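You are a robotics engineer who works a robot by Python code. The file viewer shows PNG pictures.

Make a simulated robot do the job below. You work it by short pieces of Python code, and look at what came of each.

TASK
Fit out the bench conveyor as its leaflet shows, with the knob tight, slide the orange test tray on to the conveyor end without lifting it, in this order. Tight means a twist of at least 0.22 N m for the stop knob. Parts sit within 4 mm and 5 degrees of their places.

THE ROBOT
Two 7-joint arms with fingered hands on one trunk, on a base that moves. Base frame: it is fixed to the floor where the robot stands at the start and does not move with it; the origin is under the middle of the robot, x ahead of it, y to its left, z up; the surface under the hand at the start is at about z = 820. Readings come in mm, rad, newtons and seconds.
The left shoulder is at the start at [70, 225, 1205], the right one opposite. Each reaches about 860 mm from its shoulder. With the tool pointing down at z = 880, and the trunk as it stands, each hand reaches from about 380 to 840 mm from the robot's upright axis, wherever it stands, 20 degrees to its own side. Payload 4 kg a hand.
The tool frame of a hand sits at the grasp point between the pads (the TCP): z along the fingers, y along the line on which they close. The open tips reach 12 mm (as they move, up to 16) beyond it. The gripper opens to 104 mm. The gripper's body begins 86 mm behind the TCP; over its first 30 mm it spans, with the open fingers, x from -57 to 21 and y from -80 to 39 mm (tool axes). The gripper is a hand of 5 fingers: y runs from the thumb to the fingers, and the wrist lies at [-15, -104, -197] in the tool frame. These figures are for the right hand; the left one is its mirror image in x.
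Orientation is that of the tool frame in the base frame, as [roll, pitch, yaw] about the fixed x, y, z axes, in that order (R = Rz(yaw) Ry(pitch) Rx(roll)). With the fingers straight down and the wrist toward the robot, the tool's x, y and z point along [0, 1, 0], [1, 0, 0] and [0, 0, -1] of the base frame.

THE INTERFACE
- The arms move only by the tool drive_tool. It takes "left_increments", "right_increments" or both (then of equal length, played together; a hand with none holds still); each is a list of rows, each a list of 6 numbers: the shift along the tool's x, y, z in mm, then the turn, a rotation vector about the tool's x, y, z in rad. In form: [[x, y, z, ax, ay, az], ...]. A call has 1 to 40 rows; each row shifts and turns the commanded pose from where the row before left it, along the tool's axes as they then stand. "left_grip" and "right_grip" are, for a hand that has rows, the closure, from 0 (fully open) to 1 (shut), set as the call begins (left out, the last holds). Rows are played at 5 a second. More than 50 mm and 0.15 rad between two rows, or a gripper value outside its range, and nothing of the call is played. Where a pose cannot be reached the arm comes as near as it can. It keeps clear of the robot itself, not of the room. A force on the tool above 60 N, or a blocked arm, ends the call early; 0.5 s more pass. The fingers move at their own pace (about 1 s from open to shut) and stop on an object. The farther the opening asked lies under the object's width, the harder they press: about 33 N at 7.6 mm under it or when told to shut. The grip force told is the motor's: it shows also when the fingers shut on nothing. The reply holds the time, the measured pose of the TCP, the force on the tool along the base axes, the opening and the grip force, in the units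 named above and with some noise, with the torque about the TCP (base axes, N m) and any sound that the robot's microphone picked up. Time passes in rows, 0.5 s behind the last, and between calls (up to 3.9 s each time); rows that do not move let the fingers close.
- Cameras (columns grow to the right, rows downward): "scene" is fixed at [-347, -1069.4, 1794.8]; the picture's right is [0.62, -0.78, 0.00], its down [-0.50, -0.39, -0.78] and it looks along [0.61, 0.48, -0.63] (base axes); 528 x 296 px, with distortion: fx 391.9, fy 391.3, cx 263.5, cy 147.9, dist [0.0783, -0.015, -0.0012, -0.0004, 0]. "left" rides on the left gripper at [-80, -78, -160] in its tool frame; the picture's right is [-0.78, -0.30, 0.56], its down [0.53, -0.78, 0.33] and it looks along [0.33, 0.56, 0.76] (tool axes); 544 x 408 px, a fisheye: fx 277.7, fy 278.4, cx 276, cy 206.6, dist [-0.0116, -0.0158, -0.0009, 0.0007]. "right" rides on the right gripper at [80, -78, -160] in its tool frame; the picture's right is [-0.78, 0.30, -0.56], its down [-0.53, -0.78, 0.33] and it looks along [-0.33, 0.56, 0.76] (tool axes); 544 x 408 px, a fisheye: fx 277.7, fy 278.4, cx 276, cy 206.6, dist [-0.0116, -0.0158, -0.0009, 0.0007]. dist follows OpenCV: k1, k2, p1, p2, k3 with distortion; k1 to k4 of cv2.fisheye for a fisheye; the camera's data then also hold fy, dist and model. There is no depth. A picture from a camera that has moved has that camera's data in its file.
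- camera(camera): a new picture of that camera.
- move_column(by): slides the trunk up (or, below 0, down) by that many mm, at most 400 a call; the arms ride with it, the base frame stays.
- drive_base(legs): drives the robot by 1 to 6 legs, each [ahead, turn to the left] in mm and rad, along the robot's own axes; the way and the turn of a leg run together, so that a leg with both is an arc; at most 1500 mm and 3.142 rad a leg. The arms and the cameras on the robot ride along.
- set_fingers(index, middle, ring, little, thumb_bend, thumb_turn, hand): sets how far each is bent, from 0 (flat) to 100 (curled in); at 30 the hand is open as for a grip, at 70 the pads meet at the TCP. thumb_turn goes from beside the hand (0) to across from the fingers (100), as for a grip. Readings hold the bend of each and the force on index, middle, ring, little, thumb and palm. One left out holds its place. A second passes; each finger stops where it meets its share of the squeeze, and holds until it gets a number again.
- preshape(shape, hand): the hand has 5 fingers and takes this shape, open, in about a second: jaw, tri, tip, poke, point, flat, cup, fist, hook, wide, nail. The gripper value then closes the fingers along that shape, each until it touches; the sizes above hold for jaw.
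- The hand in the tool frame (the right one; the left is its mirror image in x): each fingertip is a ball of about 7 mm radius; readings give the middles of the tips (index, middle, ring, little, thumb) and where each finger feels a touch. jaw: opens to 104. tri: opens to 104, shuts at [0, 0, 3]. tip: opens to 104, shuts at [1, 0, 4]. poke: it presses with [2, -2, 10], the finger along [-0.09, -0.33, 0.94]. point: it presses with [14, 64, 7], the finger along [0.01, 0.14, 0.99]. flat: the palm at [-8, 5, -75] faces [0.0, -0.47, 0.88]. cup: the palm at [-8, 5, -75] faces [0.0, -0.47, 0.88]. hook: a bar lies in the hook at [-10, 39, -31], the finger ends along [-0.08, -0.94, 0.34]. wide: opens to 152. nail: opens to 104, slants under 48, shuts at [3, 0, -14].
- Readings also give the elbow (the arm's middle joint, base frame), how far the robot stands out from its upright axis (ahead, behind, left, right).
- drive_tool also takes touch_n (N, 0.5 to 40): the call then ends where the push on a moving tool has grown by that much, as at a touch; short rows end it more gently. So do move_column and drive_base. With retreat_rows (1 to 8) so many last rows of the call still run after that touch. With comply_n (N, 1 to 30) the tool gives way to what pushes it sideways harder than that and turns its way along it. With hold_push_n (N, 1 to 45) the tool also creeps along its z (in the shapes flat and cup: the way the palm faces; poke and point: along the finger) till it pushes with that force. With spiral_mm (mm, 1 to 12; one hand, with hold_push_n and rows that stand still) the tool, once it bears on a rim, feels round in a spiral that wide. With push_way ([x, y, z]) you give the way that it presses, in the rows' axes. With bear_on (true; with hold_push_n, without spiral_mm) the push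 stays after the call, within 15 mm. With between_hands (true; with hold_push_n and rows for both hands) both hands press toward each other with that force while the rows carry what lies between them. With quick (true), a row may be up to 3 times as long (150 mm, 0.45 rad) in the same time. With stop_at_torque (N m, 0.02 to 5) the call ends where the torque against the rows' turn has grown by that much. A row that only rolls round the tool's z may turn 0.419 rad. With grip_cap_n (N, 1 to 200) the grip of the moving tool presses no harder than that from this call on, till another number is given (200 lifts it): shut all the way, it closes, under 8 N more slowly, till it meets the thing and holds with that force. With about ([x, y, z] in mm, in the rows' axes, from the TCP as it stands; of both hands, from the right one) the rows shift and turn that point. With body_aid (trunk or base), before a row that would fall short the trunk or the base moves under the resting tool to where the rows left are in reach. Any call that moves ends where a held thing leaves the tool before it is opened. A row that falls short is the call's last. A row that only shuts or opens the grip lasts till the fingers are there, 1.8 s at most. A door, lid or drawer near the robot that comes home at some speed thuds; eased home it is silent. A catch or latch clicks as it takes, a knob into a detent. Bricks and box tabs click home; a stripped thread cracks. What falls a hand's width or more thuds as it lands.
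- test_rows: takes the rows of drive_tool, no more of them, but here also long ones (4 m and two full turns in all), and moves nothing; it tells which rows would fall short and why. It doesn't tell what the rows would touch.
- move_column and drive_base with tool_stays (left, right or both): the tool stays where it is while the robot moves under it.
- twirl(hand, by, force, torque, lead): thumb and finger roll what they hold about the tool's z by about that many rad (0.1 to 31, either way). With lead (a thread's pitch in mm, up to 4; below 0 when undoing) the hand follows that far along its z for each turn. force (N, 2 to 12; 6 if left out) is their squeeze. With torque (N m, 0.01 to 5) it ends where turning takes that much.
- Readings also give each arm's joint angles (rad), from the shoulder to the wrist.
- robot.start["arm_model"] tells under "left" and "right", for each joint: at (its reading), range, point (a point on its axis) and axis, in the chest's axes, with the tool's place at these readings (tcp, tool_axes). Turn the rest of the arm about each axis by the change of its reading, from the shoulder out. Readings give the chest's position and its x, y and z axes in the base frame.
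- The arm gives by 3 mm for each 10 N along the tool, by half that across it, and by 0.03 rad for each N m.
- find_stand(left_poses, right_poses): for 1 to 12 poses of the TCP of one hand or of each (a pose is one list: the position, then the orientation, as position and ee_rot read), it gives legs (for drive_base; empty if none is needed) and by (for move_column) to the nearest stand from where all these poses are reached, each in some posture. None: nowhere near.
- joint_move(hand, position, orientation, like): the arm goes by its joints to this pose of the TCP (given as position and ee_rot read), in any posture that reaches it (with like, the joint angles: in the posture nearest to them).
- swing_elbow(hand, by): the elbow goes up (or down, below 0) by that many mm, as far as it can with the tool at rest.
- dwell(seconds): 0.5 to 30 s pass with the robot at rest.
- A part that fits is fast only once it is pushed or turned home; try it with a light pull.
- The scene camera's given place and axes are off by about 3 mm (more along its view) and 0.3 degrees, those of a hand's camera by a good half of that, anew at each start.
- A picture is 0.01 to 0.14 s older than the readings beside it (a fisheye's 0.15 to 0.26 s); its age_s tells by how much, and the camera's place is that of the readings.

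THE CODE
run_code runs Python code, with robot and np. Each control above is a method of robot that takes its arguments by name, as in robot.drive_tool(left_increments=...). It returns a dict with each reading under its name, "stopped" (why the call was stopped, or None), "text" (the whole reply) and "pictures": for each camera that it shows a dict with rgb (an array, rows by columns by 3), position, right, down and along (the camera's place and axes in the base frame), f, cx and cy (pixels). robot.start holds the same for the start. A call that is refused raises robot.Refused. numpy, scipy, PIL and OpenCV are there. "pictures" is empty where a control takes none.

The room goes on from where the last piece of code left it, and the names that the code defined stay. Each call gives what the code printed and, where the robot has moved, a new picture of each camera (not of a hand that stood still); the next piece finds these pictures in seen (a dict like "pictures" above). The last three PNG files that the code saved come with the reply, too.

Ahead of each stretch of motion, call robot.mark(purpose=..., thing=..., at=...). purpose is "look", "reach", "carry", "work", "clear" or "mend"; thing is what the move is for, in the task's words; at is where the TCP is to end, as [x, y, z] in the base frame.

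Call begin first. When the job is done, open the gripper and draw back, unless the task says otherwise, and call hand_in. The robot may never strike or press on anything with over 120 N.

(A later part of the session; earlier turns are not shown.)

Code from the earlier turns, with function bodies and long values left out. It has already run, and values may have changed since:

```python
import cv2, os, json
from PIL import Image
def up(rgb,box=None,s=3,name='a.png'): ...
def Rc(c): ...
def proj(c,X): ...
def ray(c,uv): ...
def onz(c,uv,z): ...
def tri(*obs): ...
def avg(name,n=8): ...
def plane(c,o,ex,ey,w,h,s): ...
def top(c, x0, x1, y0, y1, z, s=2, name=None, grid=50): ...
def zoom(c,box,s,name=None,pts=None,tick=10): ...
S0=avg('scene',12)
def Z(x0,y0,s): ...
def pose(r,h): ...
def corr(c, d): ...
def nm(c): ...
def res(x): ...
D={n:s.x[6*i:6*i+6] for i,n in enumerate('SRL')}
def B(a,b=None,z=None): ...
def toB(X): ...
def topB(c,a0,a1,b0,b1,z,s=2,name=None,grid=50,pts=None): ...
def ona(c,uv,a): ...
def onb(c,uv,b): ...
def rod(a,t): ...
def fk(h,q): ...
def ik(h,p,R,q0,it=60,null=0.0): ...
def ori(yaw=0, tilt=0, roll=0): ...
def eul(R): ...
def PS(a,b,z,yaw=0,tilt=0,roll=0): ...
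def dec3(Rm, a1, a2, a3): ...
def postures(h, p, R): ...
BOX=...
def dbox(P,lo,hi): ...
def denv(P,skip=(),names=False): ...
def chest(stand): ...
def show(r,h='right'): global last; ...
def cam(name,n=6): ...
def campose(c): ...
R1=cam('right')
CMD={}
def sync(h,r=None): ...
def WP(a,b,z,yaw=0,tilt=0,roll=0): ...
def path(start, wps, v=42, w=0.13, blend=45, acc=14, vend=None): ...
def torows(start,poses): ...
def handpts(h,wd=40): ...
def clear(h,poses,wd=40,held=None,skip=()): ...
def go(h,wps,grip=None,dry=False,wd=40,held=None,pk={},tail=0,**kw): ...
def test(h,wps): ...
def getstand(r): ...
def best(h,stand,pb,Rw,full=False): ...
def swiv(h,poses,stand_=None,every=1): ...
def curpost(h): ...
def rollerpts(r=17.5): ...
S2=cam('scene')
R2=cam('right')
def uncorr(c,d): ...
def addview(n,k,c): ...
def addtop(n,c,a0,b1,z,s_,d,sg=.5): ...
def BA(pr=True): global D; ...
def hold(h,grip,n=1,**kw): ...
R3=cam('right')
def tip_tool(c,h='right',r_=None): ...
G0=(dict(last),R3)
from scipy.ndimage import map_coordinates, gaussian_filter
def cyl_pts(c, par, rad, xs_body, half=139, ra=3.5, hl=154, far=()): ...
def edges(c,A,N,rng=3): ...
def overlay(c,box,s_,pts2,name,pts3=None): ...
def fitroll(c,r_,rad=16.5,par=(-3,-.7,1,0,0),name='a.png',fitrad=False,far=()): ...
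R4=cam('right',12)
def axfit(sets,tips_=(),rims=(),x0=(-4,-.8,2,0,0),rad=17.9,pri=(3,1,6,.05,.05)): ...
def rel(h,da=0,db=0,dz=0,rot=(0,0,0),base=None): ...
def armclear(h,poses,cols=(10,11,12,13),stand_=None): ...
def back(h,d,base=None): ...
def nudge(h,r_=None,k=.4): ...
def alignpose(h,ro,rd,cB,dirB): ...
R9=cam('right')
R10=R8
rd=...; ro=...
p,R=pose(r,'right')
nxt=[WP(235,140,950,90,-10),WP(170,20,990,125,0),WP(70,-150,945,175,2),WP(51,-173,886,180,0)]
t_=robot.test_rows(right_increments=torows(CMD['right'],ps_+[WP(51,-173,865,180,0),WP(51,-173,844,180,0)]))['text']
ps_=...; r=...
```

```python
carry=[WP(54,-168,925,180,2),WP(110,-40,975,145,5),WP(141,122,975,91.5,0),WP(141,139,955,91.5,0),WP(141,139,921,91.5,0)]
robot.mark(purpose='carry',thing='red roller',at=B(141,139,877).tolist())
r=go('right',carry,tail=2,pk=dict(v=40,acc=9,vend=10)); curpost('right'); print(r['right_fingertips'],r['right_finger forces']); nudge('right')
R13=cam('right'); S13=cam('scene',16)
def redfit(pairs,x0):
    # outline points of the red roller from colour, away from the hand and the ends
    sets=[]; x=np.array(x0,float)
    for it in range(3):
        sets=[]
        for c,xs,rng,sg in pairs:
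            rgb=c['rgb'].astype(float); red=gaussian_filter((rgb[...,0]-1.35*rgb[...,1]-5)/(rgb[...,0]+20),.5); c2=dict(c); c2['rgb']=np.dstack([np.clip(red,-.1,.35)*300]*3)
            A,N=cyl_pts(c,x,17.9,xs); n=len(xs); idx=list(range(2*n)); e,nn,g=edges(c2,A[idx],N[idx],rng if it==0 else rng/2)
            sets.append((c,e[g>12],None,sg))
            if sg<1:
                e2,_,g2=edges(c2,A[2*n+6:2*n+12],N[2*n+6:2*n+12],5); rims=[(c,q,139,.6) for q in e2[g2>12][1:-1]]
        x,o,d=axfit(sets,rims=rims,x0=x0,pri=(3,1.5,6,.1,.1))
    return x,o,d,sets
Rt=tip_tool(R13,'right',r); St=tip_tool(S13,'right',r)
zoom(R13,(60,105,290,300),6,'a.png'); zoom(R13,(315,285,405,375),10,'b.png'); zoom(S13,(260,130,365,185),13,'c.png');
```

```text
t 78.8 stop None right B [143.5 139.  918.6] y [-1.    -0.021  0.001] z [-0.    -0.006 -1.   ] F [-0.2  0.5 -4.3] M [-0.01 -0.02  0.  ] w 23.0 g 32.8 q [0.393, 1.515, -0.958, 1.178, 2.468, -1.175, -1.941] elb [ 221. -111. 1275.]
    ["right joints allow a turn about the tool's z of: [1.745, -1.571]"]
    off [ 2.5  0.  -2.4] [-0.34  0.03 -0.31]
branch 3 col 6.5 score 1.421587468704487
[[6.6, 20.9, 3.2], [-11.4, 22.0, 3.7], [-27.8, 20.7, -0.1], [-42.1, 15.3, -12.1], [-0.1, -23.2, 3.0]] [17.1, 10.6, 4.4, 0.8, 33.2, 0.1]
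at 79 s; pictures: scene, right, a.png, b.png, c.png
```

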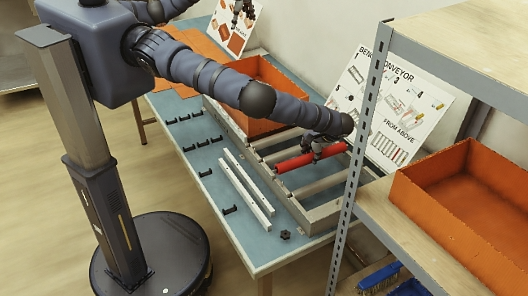

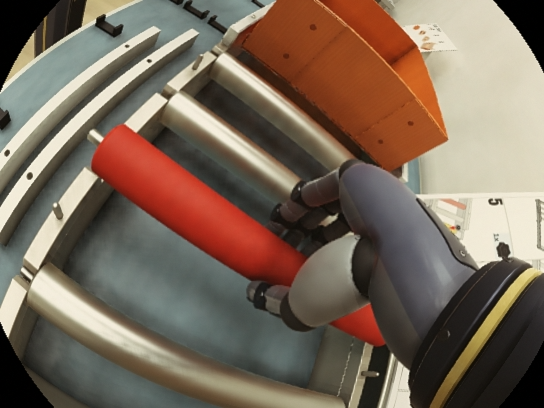

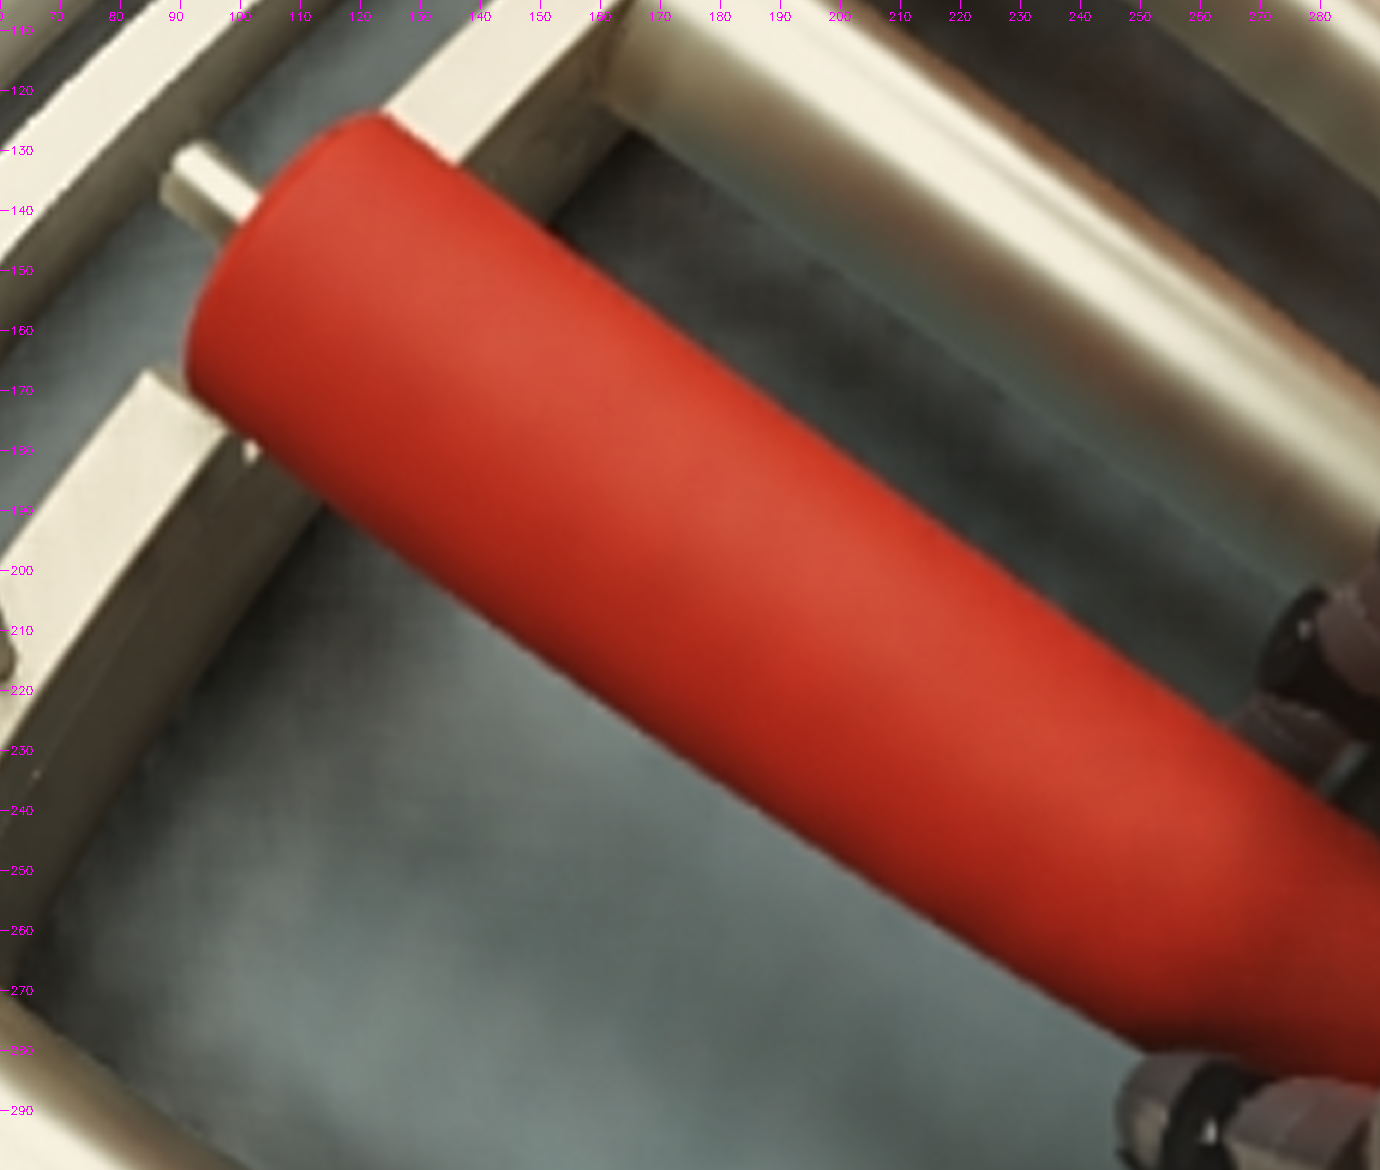

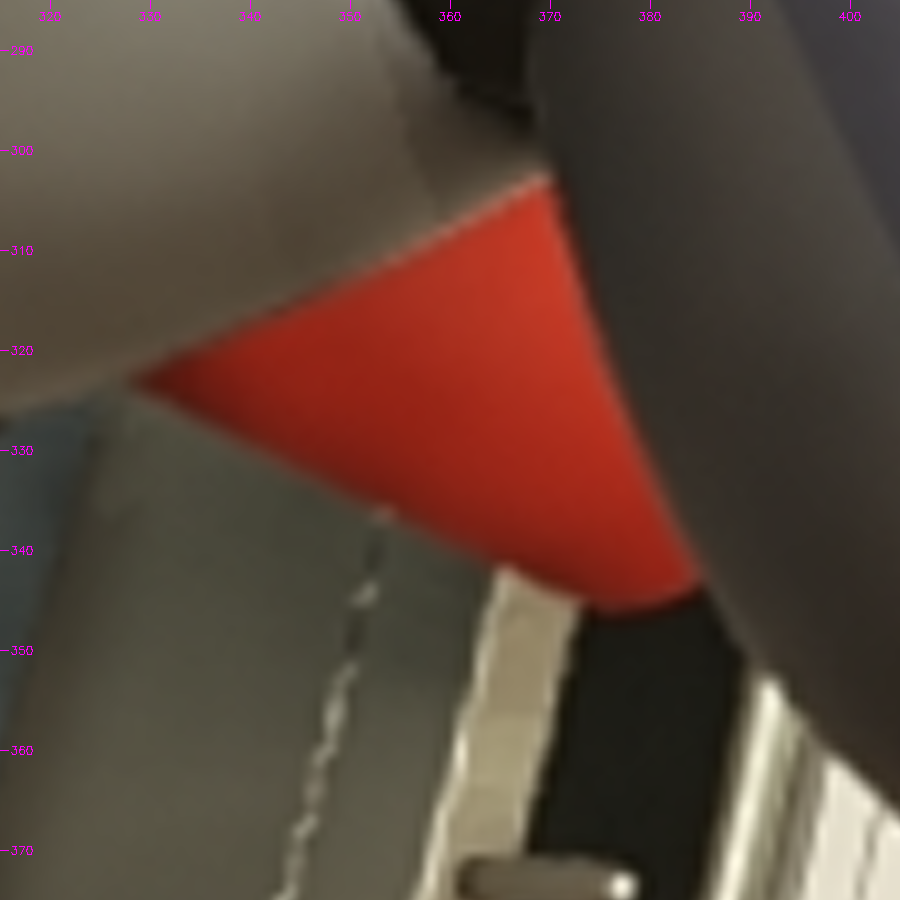

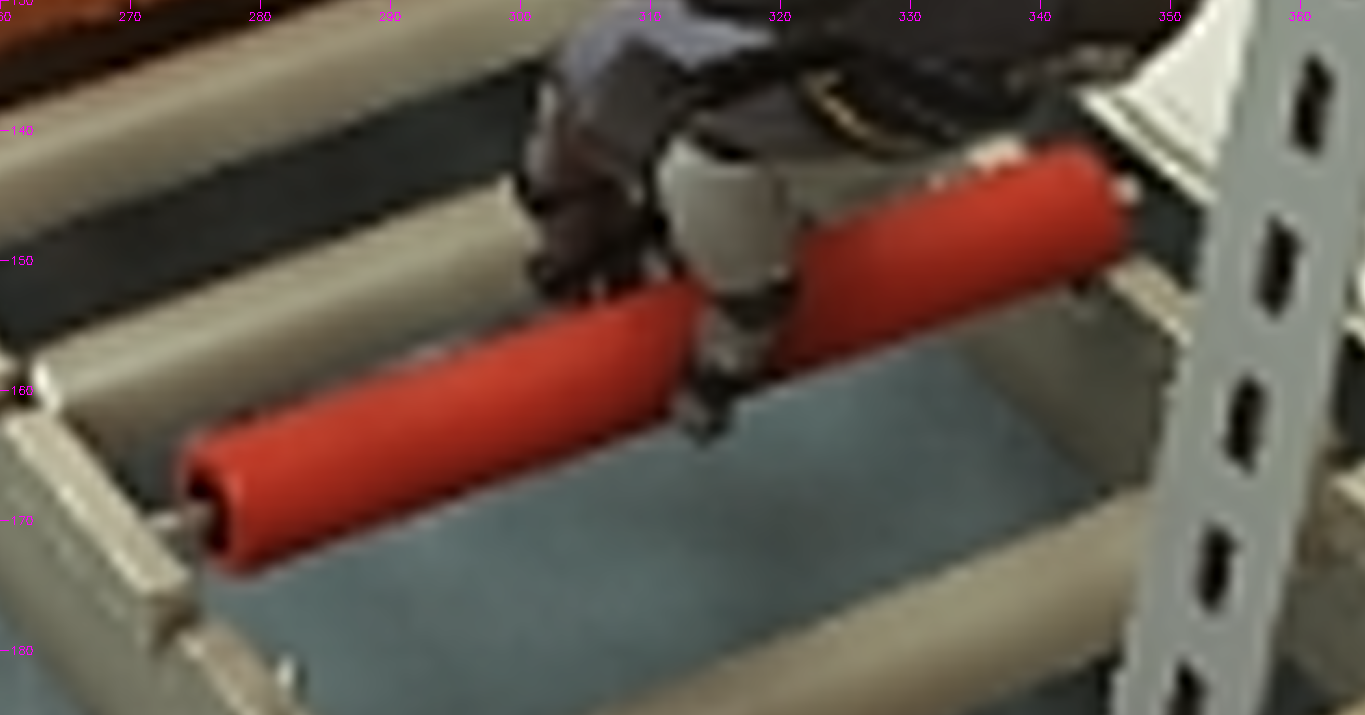

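```python
za=Z(60,105,6); zc=Z(315,285,10); zs=Z(260,130,13)
up_=[za(*q) for q in [(392,115),(457,163),(600,266),(800,418),(1000,563),(1220,722)]]
lo_=[za(*q) for q in [(228,423),(325,500),(500,632),(700,771),(900,902),(1100,1027)]]+[zc(*q) for q in [(150,395),(300,470),(400,518),(505,566)]]
sp=[zs(*q) for q in [(300,560),(450,505),(600,448),(800,374),(950,320),(260,418),(400,370),(520,327),(860,212),(980,172)]]
x,ro,rd=axfit([(Rt,up_+lo_,None,.4),(St,sp,None,1.3),(Rt,[za(205,141),za(260,188),za(163,203),za(215,243)],3.9,.5)],tips_=[(St,zs(152,524),154,.6),(St,zs(1130,190),-154,.8)],
  rims=[(Rt,za(252,205),139,.6),(Rt,za(305,148),139,.6),(Rt,za(198,297),139,.6),(Rt,zc(660,608),-139,1)],x0=(-7,-1,2,0.02,0),pri=(3,1.5,6,.1,.1))
p,R=pose(r,'right'); print(toB(p+R@(ro+154*rd)).round(1),toB(p+R@(ro-154*rd)).round(1))
a=topB(R13,-20,260,-30,30,889.5,5,grid=10); b=topB(R13,-20,260,260,330,889.5,5,grid=10); Image.fromarray(np.vstack([b,a])).save('c.png')
```

```text
fit [-6.81  -1.627  0.659  0.034 -0.024] sd [0.522 0.346 0.768 0.004 0.008]
[-0.2  0.2  1.3  0.7  1.   0.8 -0.3 -0.   0.3  0.1 -0.   0.2  0.5  0.4
  0.3 -0.2  1.2  0.9  0.3 -0.3 -0.4 -0.  -0.1  0.3 -0.  -0.2 -0.5 -1.
  0.6  0.2  1.8  0.2  1.2 -0.6 -0.  -0.4 -0.2 -0.2  0.1 -0.4 -0.2  0.1
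 -0.2]
[143.2  -8.  922.3] [147.1 299.8 913.1]
at 79 s; pictures: c.png
```

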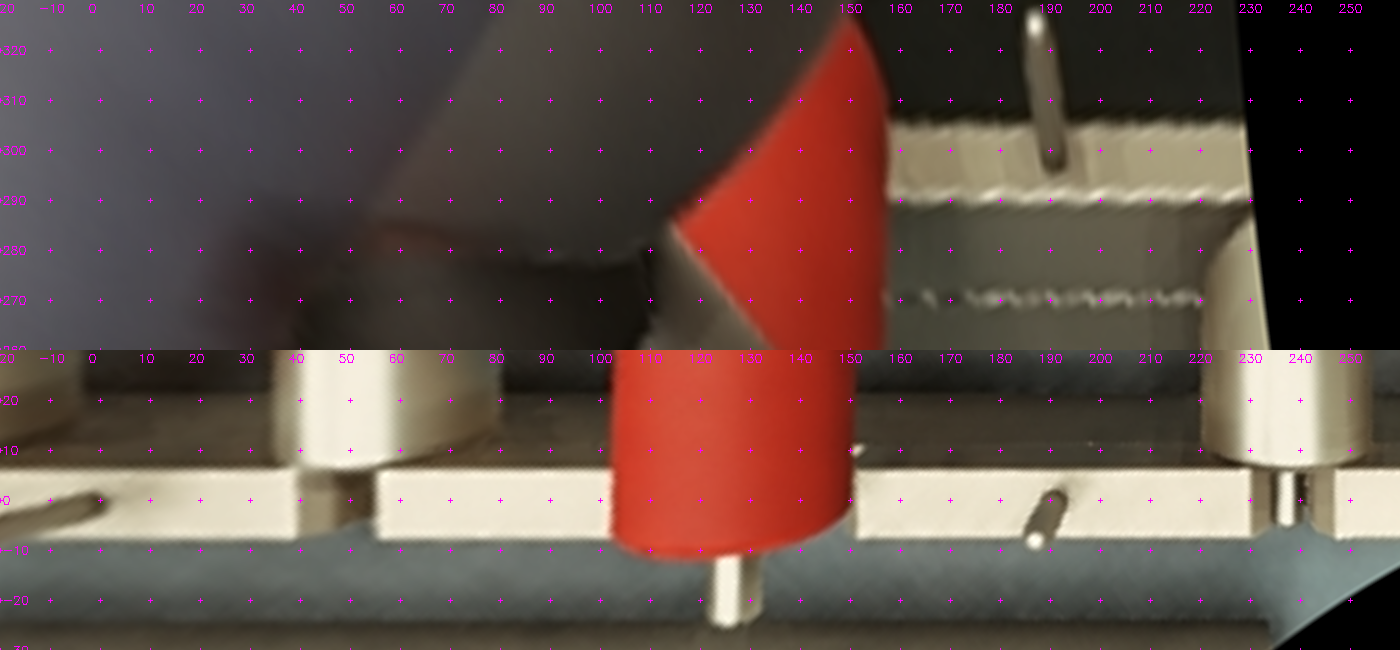

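```python
def alignrel(h,r_,ro,rd,cB,dirB):
    # correction worked out on the reading that goes with the picture, then applied to the commanded pose
    keep=CMD[h]; pm,Rm=pose(r_,h); CMD[h]=(pm,Rm); p1,R1_=alignpose(h,ro,rd,cB,dirB); CMD[h]=keep
    return (keep[0]+p1-pm,R1_@Rm.T@keep[1])
w1=alignrel('right',r,ro,rd,(143.5,146.3,910),(0,-1,0)); w2=alignrel('right',r,ro,rd,(143.5,146.3,873.5),(0,-1,0))
r=go('right',[w1,w2],touch_n=5,pk=dict(v=4.5,w=0.02,acc=3,blend=3))
p,R=pose(r,'right'); print(toB(p+R@(ro+154*rd)).round(1),toB(p+R@(ro-154*rd)).round(1))
R14=cam('right'); zoom(R14,(40,90,180,230),7,'a.png'); zoom(R14,(315,285,405,375),8,'b.png');
```

```text
t 81.9 stop stopped in row 12 (right hand): the force on the tool changed by as much as was asked; the commanded pose now lies on the row's line, as far along as the tool got right B [141.8 139.  878.9] y [-0.999 -0.032  0.003] z [-0.003  0.024 -1.   ] F [ 0.5  0.2 -2.5] M [ 0.    0.   -0.08] w 22.9 g 32.7 q [0.354, 1.44, -0.969, 1.114, 2.478, -1.124, -2.028] elb [ 216. -105. 1247.]
    ["right joints allow a turn about the tool's z of: [0.524, -1.571]", "stopped in row 12 (right hand): the force on the tool changed by as much as was asked; the commanded pose now lies on the row's line, as far along as the tool got"]
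[143.1  -8.1 878.2] [143.7 299.9 878.3]
at 82 s; pictures: scene, right, a.png, b.png
```

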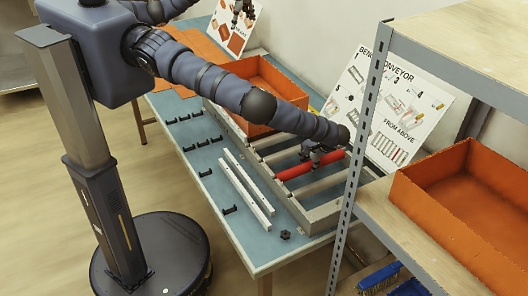

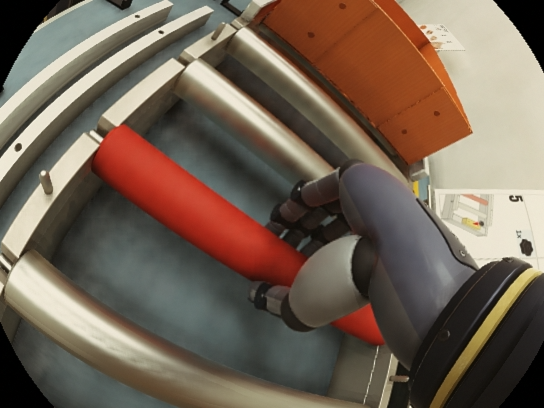

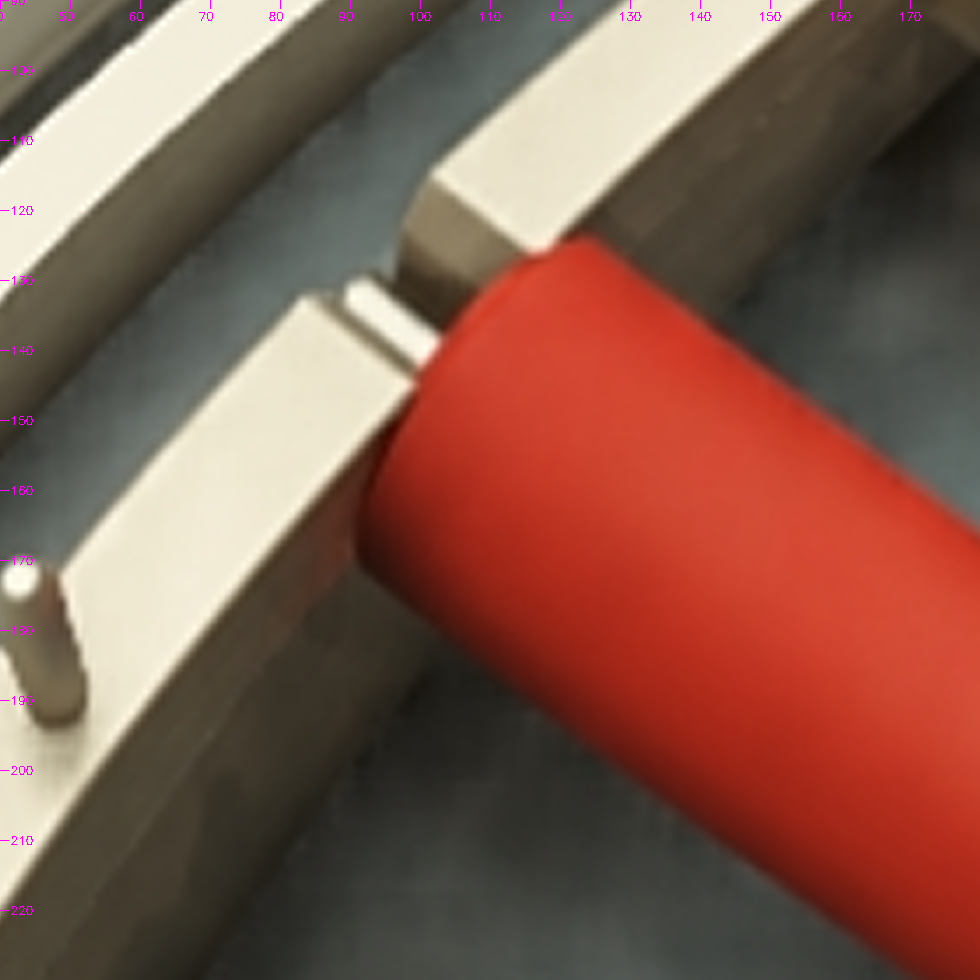

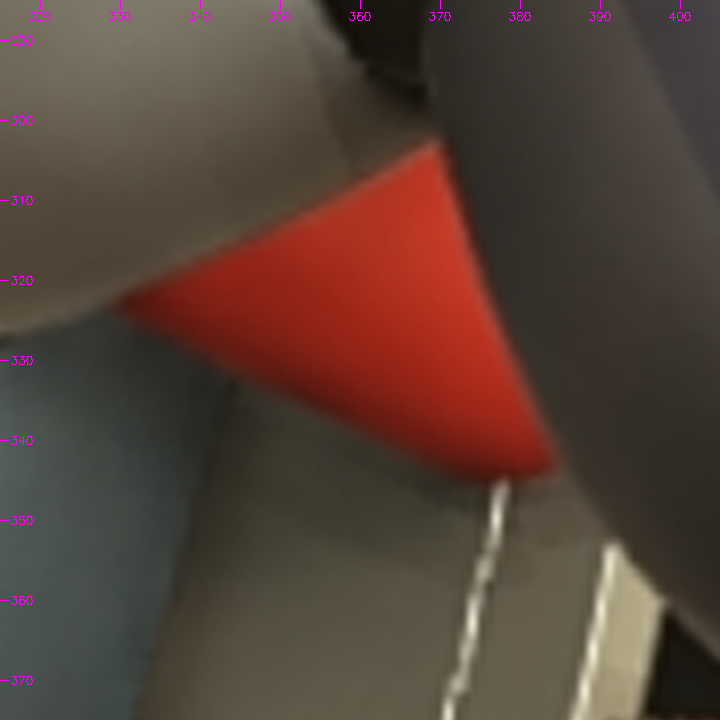

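```python
ims=[]
for n,c,a0 in (('R1',R1,20),('S',S0c:=corr(S0,D['S']),20),('R10',R10,30),('R13',R13,170),('R8',R9,70),('R4',R4,-20)):
    print(n,toB(c['position']).round(1)); 
    ims.append(topB(c,a0,a0+50,270,420,890,5,grid=10))
Image.fromarray(np.hstack(ims)).save('a.png')
zoom(R10,(395,100,475,200),10,'b.png'); zoom(R13,(360,330,440,408),10,'c.png');
```

```text
R1 [ -52.7    5.4 1355.2]
S [ 942.2 -498.1 1795.3]
R10 [ 281.5   61.5 1090.9]
R13 [ 221.9   62.2 1078.2]
R8 [ 126.3   58.3 1030.1]
R4 [122.5  63.4 992.1]
at 82 s; pictures: a.png, b.png, c.png
```

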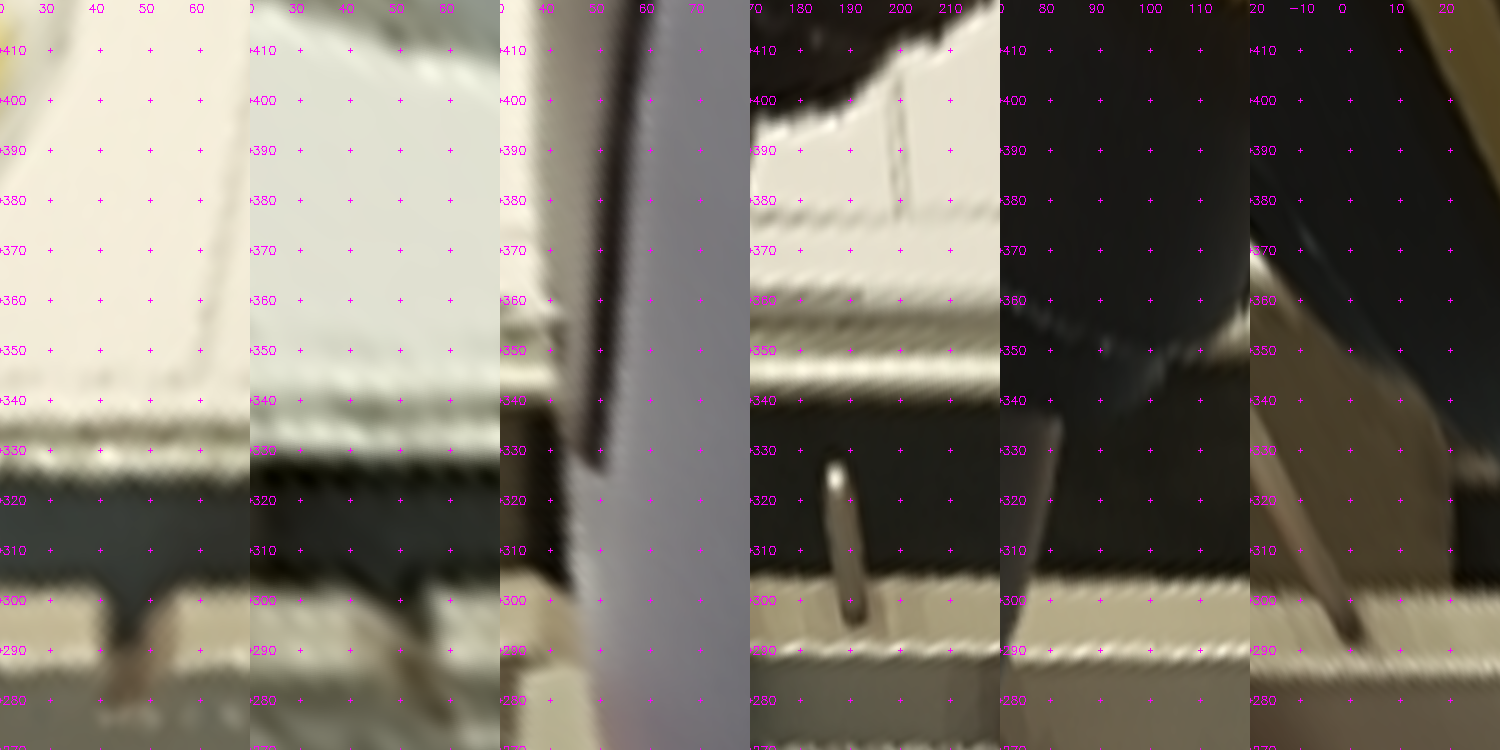

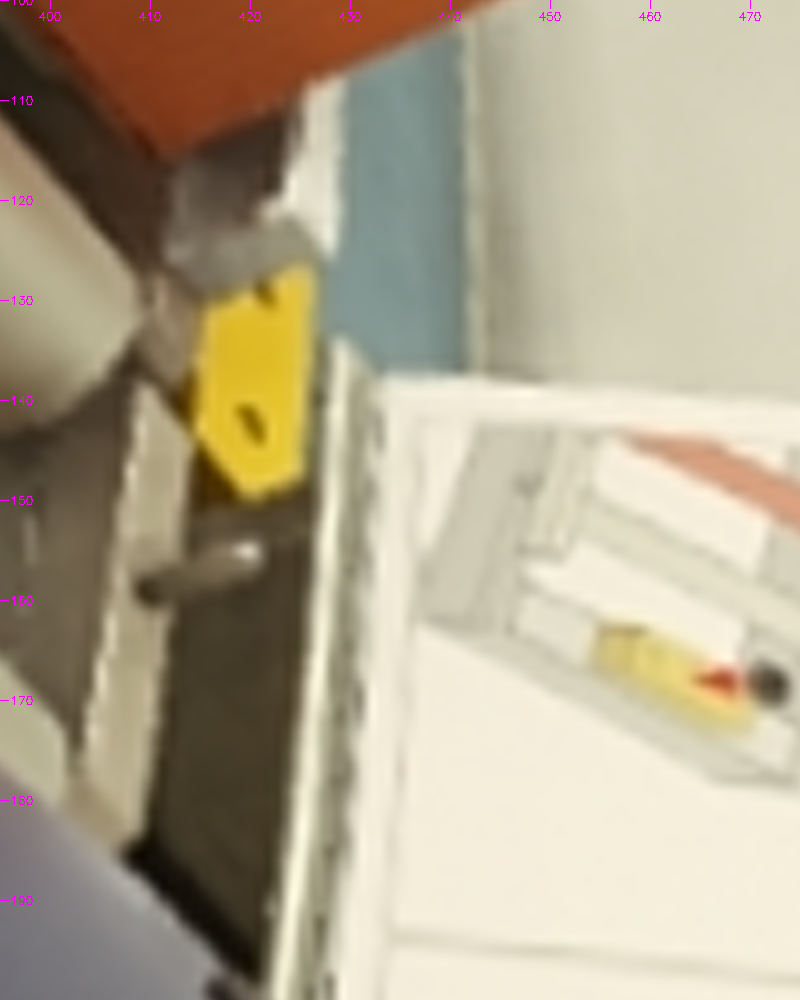

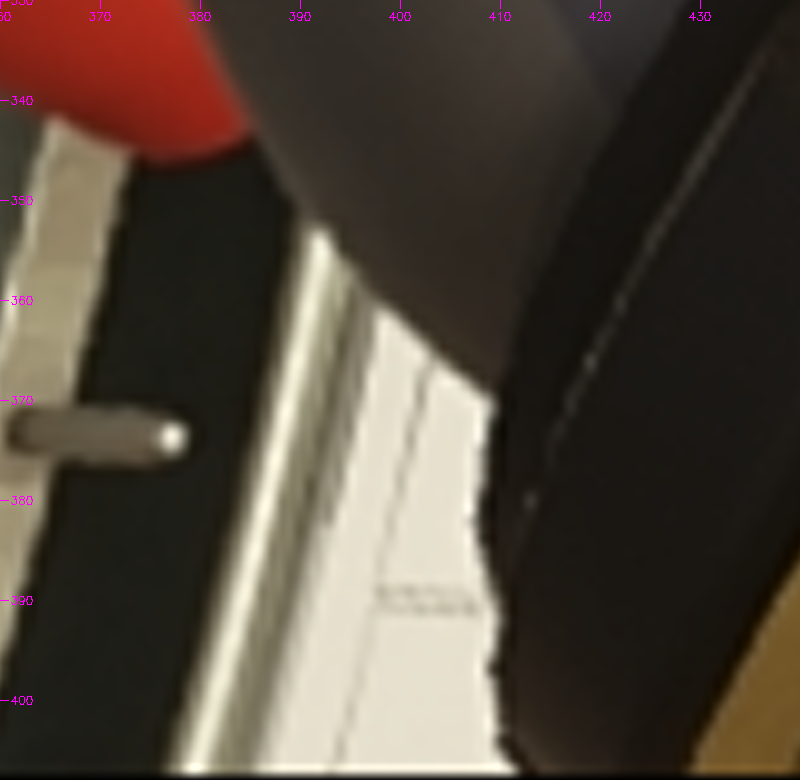

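```python
def drawhand(c,pr,wd,box,s_,h='right'):
    p,R=pr; H=handpts(h,wd); im=zoom(c,box,s_); X=p+H[:,:3]@R.T; u=proj(c,X); dist=np.linalg.norm(X-c['position'],axis=1)
    for i in list(range(4))+list(range(12,len(H))):
        cv2.circle(im,(int((u[i,0]-box[0])*s_),int((u[i,1]-box[1])*s_)),int(H[i,3]/dist[i]*c['f']*s_),(0,255,0) if i<4 else (255,255,0),1)
    return im
pr=(B(-312.9,-174.5,905.4),ori(180,-18))
a=drawhand(S2,pr,50,(150,70,200,130),14); b=zoom(S2,(150,70,200,130),14)
Image.fromarray(np.hstack([a,b])).save('a.png')
a=drawhand(R2,pr,50,(235,150,375,350),5); b=drawhand(R3,pose(G0[0],'right'),30,(235,150,375,350),5)
Image.fromarray(np.hstack([a,b])).save('b.png')
```

```text
at 82 s; pictures: a.png, b.png
```

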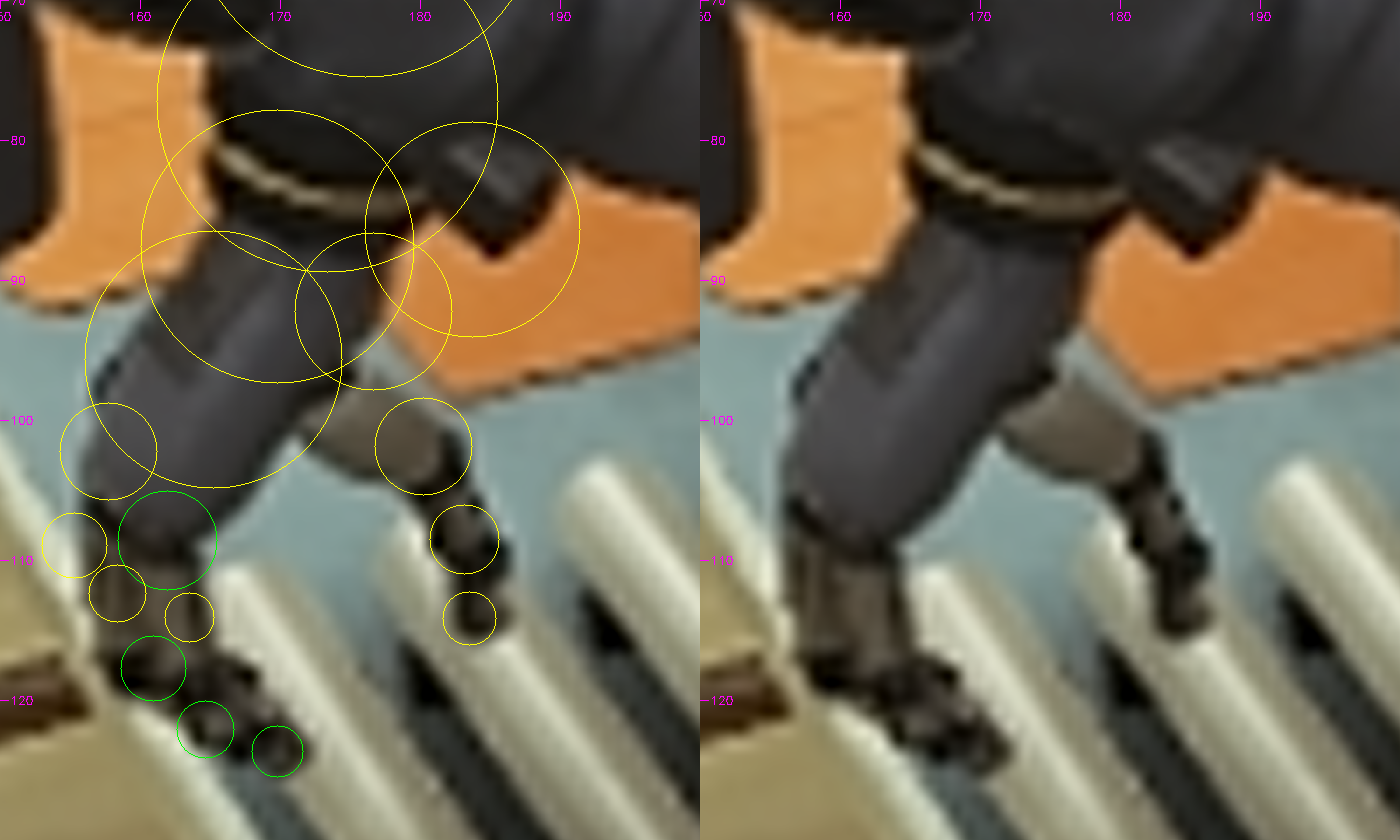

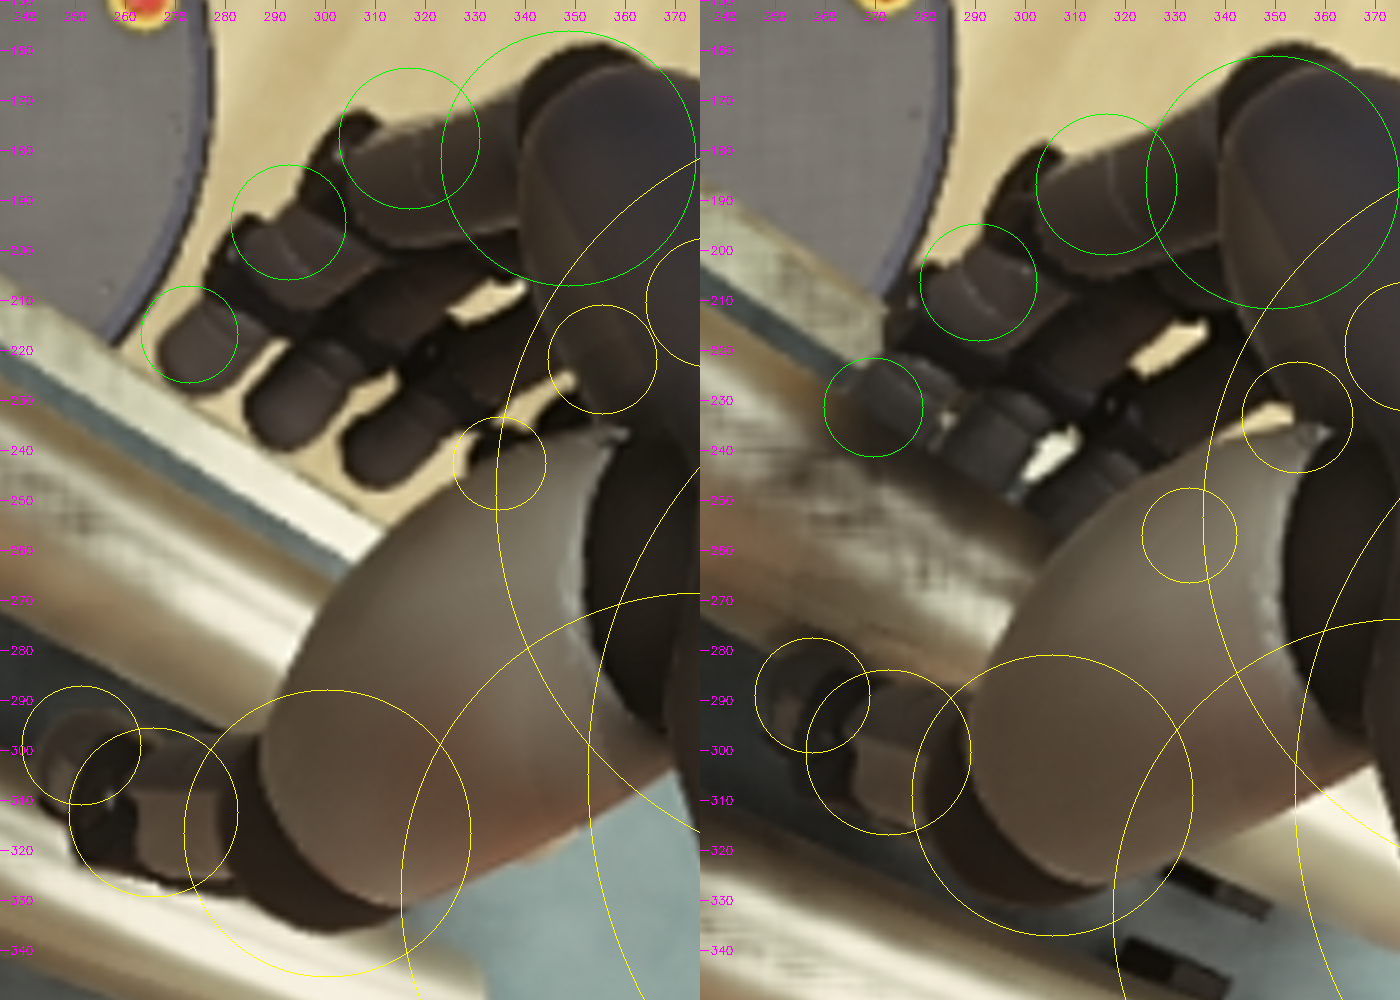

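```python
def handpts(h,wd=40):
    t=wd/2+7; P_=[]
    for x in (8,-11,-28,-43):
        dz=-15 if x==-43 else 0
        P_+= [(x,t,3.5+dz,7.2),(x,t+11,-11+dz,8.2),(x,t*.45+35,-35+dz*.7,9.5),(x,26,-75,14)]
    P_+=[(0,-t,2.5,8),(0,-t-10,-20,10),(0,-t*.6-26,-52,15),(0,-45,-100,20),(-18,-10,-100,34),(-18,-40,-120,36),(-15,-70,-152,43),(-15,-104,-197,45),(80,-78,-160,24)]
    P_=np.array(P_,float)
    if h=='left': P_[:,0]*=-1
    return P_
BOX['rol3']=([124,7,860],[160,285,895]); BOX['railA']=([-124,-69,820],[237,-54.5,848.3])
nxt=[WP(142,138,950,91,0),WP(150,30,975,50,5),WP(105,-95,935,5,12),WP(97.5,-102,885,0,12)]
ps_=go('right',nxt,dry=True,wd=44); print(armclear('right',ps_,cols=(5,7,9,11,12)))
ps2=path(ps_[-1],[WP(97.5,-102,840.5,0,12)]); print(clear('right',ps2,24))
ps3=path(ps2[-1],[WP(99,-100,945,0,12),WP(112,270,965,0,12),WP(113.5,294,940,0,12),WP(113.5,294,917,0,12)])
swiv('right',ps_+ps2+ps3,every=3); print(clear('right',ps3[-1:],18)); 
print(robot.test_rows(right_increments=torows(CMD['right'],ps_+ps2[1::2]+ps3))['text'])
```

```text
17 rows {('hand', 'rol2'): (28, 0), ('hand', 'rol4'): (29, 0), ('hand', 'rol3'): (3, 0)}
every row is in reach
right fingertips at the last pose, as now bent (base frame): [[363.0, -443.0, 884.0], [357.0, -460.0, 884.0], [350.0, -474.0, 888.0], [336.0, -486.0, 899.0], [321.0, -433.0, 875.0]]
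{5: (93, 'post', 5), 7: (93, 'post', 5), 9: (93, 'post', 5), 11: (93, 'post', 5), 12: (93, 'post', 5)}
{('hand', 'railA'): (3, 3), ('hand', 'table'): (5, 3)}
 0 [142. 139. 889.] 564  2|.....########++--.........--+#++-... 3|.....+#######++--.........-------...
 3 [144. 113. 956.] 515  0|########------....................-+ 1|#+...-##------....................-+ 2|----....-####++-...........--+##+++- 3|--......-####++-...........-------+-
 6 [148.  56. 969.] 448  0|###########++--.................-++# 1|+#+..-#####++--.................---+ 2|#-........+###++-...........-+###### 3|+-........+###++-...........-------+
 9 [138.  -3. 964.] 375  0|######++--......................-+## 1|.-+#.-++--.......................... 2|-.........-+####+-..........-+#####+ 3|..........-+####+-..........--......
12 [116. -64. 945.] 310  0|+++++-..........................-+++ 1|+++++-..........................---+ 2|..........--++++++-..........-+++++. 3|..........--++++++-.............---.
15 [  99. -101.  893.] 305  0|.................................++- 1|.................................++- 2|..........-.........-............+.. 3|..........-.........-............+..
18 [  98. -102.  862.] 329  0|..................................+. 1|..................................+. 2|.........--.........--.............. 3|.........--.........--..............
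21 [  98. -102.  850.] 338  2|.........--.........---............. 3|.........--.........---.............
24 [100. -80. 944.] 268  0|------..........................---- 1|------..........................---- 2|..........---......--........------. 3|..........---......--........-..---.
27 [104.  45. 953.] 308  0|+++++-..--.......................-++ 1|-++++++++-.......................-.. 2|+-........--..-++++++--.....-+++++++ 3|--........-+++++++++++++---++++++-..
30 [109. 171. 960.] 387  0|+#+-...-+-----....................-- 1|..+#####+-----....................-- 2|----.....+##+-..-++--......--++++--- 3|..--.....+#############+#######++---
33 [113. 286. 946.] 486  0|--+-...............................- 1|-..+++.............................- 2|......-+###++-..-+--......--++#++-.. 3|......-#############++++#######++-..
35 [114. 294. 917.] 504  0|.---................................ 1|...-................................ 2|......-+###+-...-+--.......--+++--.. 3|......##############+--+#######+--..
{('hand', 'far'): (14, 0), ('hand', 'rol3'): (11, 0), ('hand', 'leaf'): (-2, 0)}
every row is in reach
right fingertips at the last pose, as now bent (base frame): [[724.0, -607.0, 917.0], [717.0, -624.0, 917.0], [710.0, -638.0, 921.0], [696.0, -650.0, 932.0], [681.0, -597.0, 908.0]]
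at 82 s; pictures: scene
```

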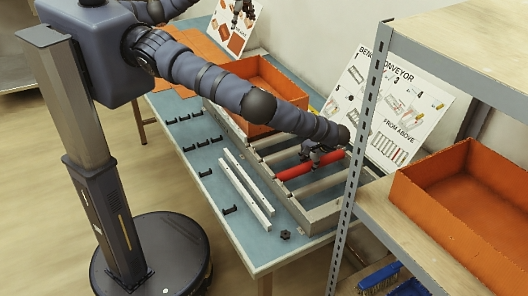

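```python
robot.mark(purpose='clear',thing='red roller',at=B(142,138,950).tolist())
r=hold('right',0.55,1); nudge('right')
robot.mark(purpose='reach',thing='side rail',at=B(97.5,-102,840.5).tolist())
r=go('right',nxt,tail=2); curpost('right'); nudge('right')
R15=cam('right'); S15=cam('scene')
topB(R15,-130,330,-140,30,848.3,3.3,'a.png',grid=25,pts=[(-16,-102),(174.5,-101.3),(-16,-62.3),(174.5,-62)]);
```

```text
t 83.2 stop None right B [140.7 139.3 877.4] y [-0.999 -0.034  0.003] z [-0.003  0.024 -1.   ] F [ 0.1  0.  -0.4] M [-0.04  0.01  0.  ] w 46.6 g 0.1 q [0.356, 1.438, -0.969, 1.114, 2.477, -1.124, -2.028] elb [ 216. -103. 1248.]
    ["right joints allow a turn about the tool's z of: [0.524, -1.571]"]
    tips [[6.2, 29.9, 4.8], [-11.3, 31.0, 3.9], [-26.8, 30.9, -0.4], [-42.8, 32.7, -12.6], [0.3, -32.0, 2.8]] ff [0.0, 0.1, 0.1, 0.0, 0.0, 0.0]
t 89.3 stop None right B [  98.3 -100.6  884. ] y [-0.005  0.977  0.211] z [-0.004  0.211 -0.977] F [ 0.3  0.3 -0.2] M [0.04 0.02 0.01] w 46.5 g 0.0 q [0.873, 1.81, -2.555, 2.274, 2.056, 1.14, -0.581] elb [ 251. -191. 1329.]
    ["right joints allow a turn about the tool's z of: [0.873, -3.316]"]
    off [ 0.8  1.4 -1. ] [0.18 0.17 0.32]
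branch 0 col 35.0 score -0.04239930860637416
at 89 s; pictures: scene, right, a.png
```

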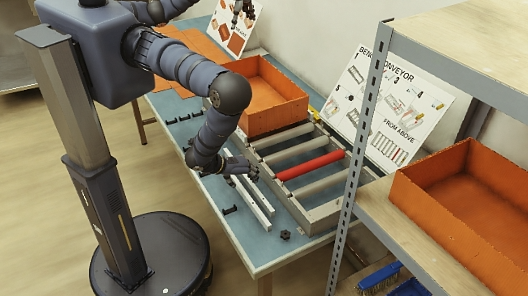

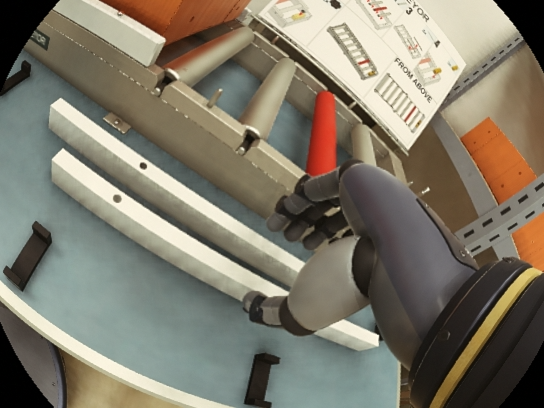

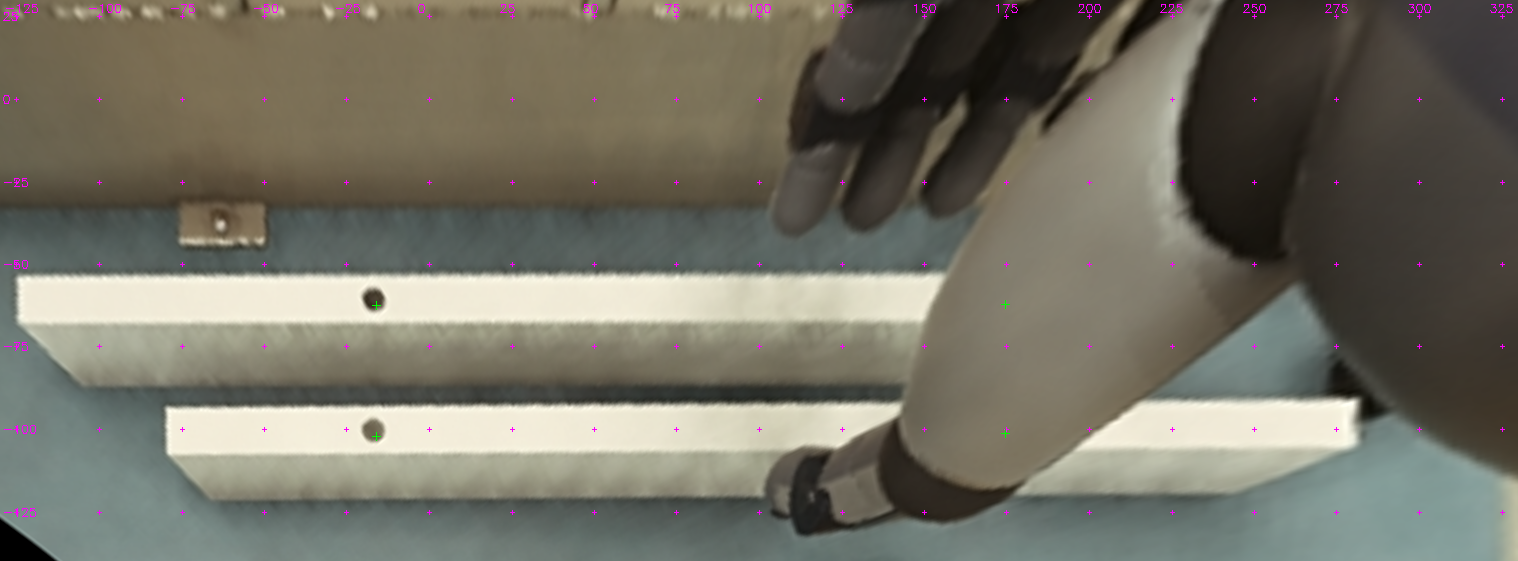

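```python
dn=[WP(97.5,-100.5,840.5,0.2,12)]
ps2=path(CMD['right'],dn,v=12,acc=8)
carry=[WP(99,-95,940,0,12),WP(112,265,965,0,12),WP(113.5,292,953,0,12),WP(113.5,294,940,0,12)]
ps3=path(ps2[-1],carry,v=40,acc=9,vend=9)
print(robot.test_rows(right_increments=torows(CMD['right'],ps2+ps3+[WP(113.5,294,915,0,12)]))['text'])
railpts=np.array([(x,0,z,8) for x in np.linspace(-178,170,30) for z in (0,13)])
print(clear('right',ps3,15,railpts))
```

```text
every row is in reach
right fingertips at the last pose, as now bent (base frame): [[731.0, -613.0, 917.0], [725.0, -629.0, 917.0], [718.0, -643.0, 921.0], [712.0, -658.0, 933.0], [673.0, -595.0, 905.0]]
{('hand', 'table'): (12, 0), ('hand', 'railA'): (8, 0), ('hand', 'leaf'): (10, 16), ('held', 'table'): (5, 0), ('held', 'railA'): (19, 1), ('held', 'fixN'): (6, 6), ('held', 'tray'): (3, 7), ('held', 'fixF'): (6, 16), ('held', 'leaf'): (14, 16), ('held', 'far'): (28, 16), ('held', 'rol1'): (26, 16), ('held', 'rol2'): (26, 16), ('held', 'rol4'): (26, 16), ('held', 'rol3'): (26, 16)}
at 89 s; pictures: scene
```

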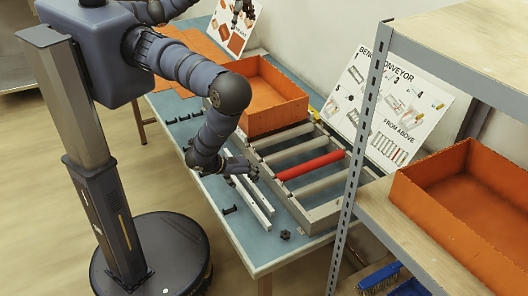

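```python
r=go('right',dn,grip=0.77,touch_n=8,pk=dict(v=12,acc=8)); print(r['right_fingertips'])
if not r['stopped']:
    nudge('right'); r=hold('right',1.0,2); nudge('right')
    R16=cam('right'); r16=r
    zoom(R16,(40,90,400,380),4,'a.png',tick=20)
```

```text
t 91.5 stop None right B [ 95.6 -99.3 842.3] y [-0.003  0.976  0.219] z [ 0.002  0.219 -0.976] F [ 0.7 -0.9  3.7] M [ 0.09 -0.05  0.02] w 23.9 g 0.0 q [0.794, 1.545, -2.581, 2.142, 2.14, 1.335, -0.471] elb [ 234. -133. 1274.]
    ["right joints allow a turn about the tool's z of: [0.873, -4.538]"]
    off [-1.9  1.2  1.8] [ 0.64 -0.17 -0.05]
[[6.0, 19.0, 4.3], [-11.1, 19.4, 4.2], [-26.3, 20.0, -0.2], [-43.3, 21.8, -11.7], [0.1, -20.1, 3.9]]
t 92.8 stop None right B [  97.2 -100.1  840.4] y [-0.005  0.977  0.211] z [-0.001  0.211 -0.977] F [-0.1 -0.2 -0.5] M [ 0.07 -0.03  0.  ] w 9.3 g 32.6 q [0.796, 1.543, -2.58, 2.14, 2.143, 1.33, -0.471] elb [ 232. -128. 1274.]
    ["right joints allow a turn about the tool's z of: [0.873, -4.538]"]
    tips [[5.2, 11.1, 4.2], [-12.2, 9.5, 3.9], [-26.8, 11.6, 0.4], [-42.9, 8.3, -13.1], [0.4, -14.2, 2.7]] ff [12.6, 6.2, 1.3, 0.3, 19.9, 0.0]
at 93 s; pictures: scene, right, a.png
```

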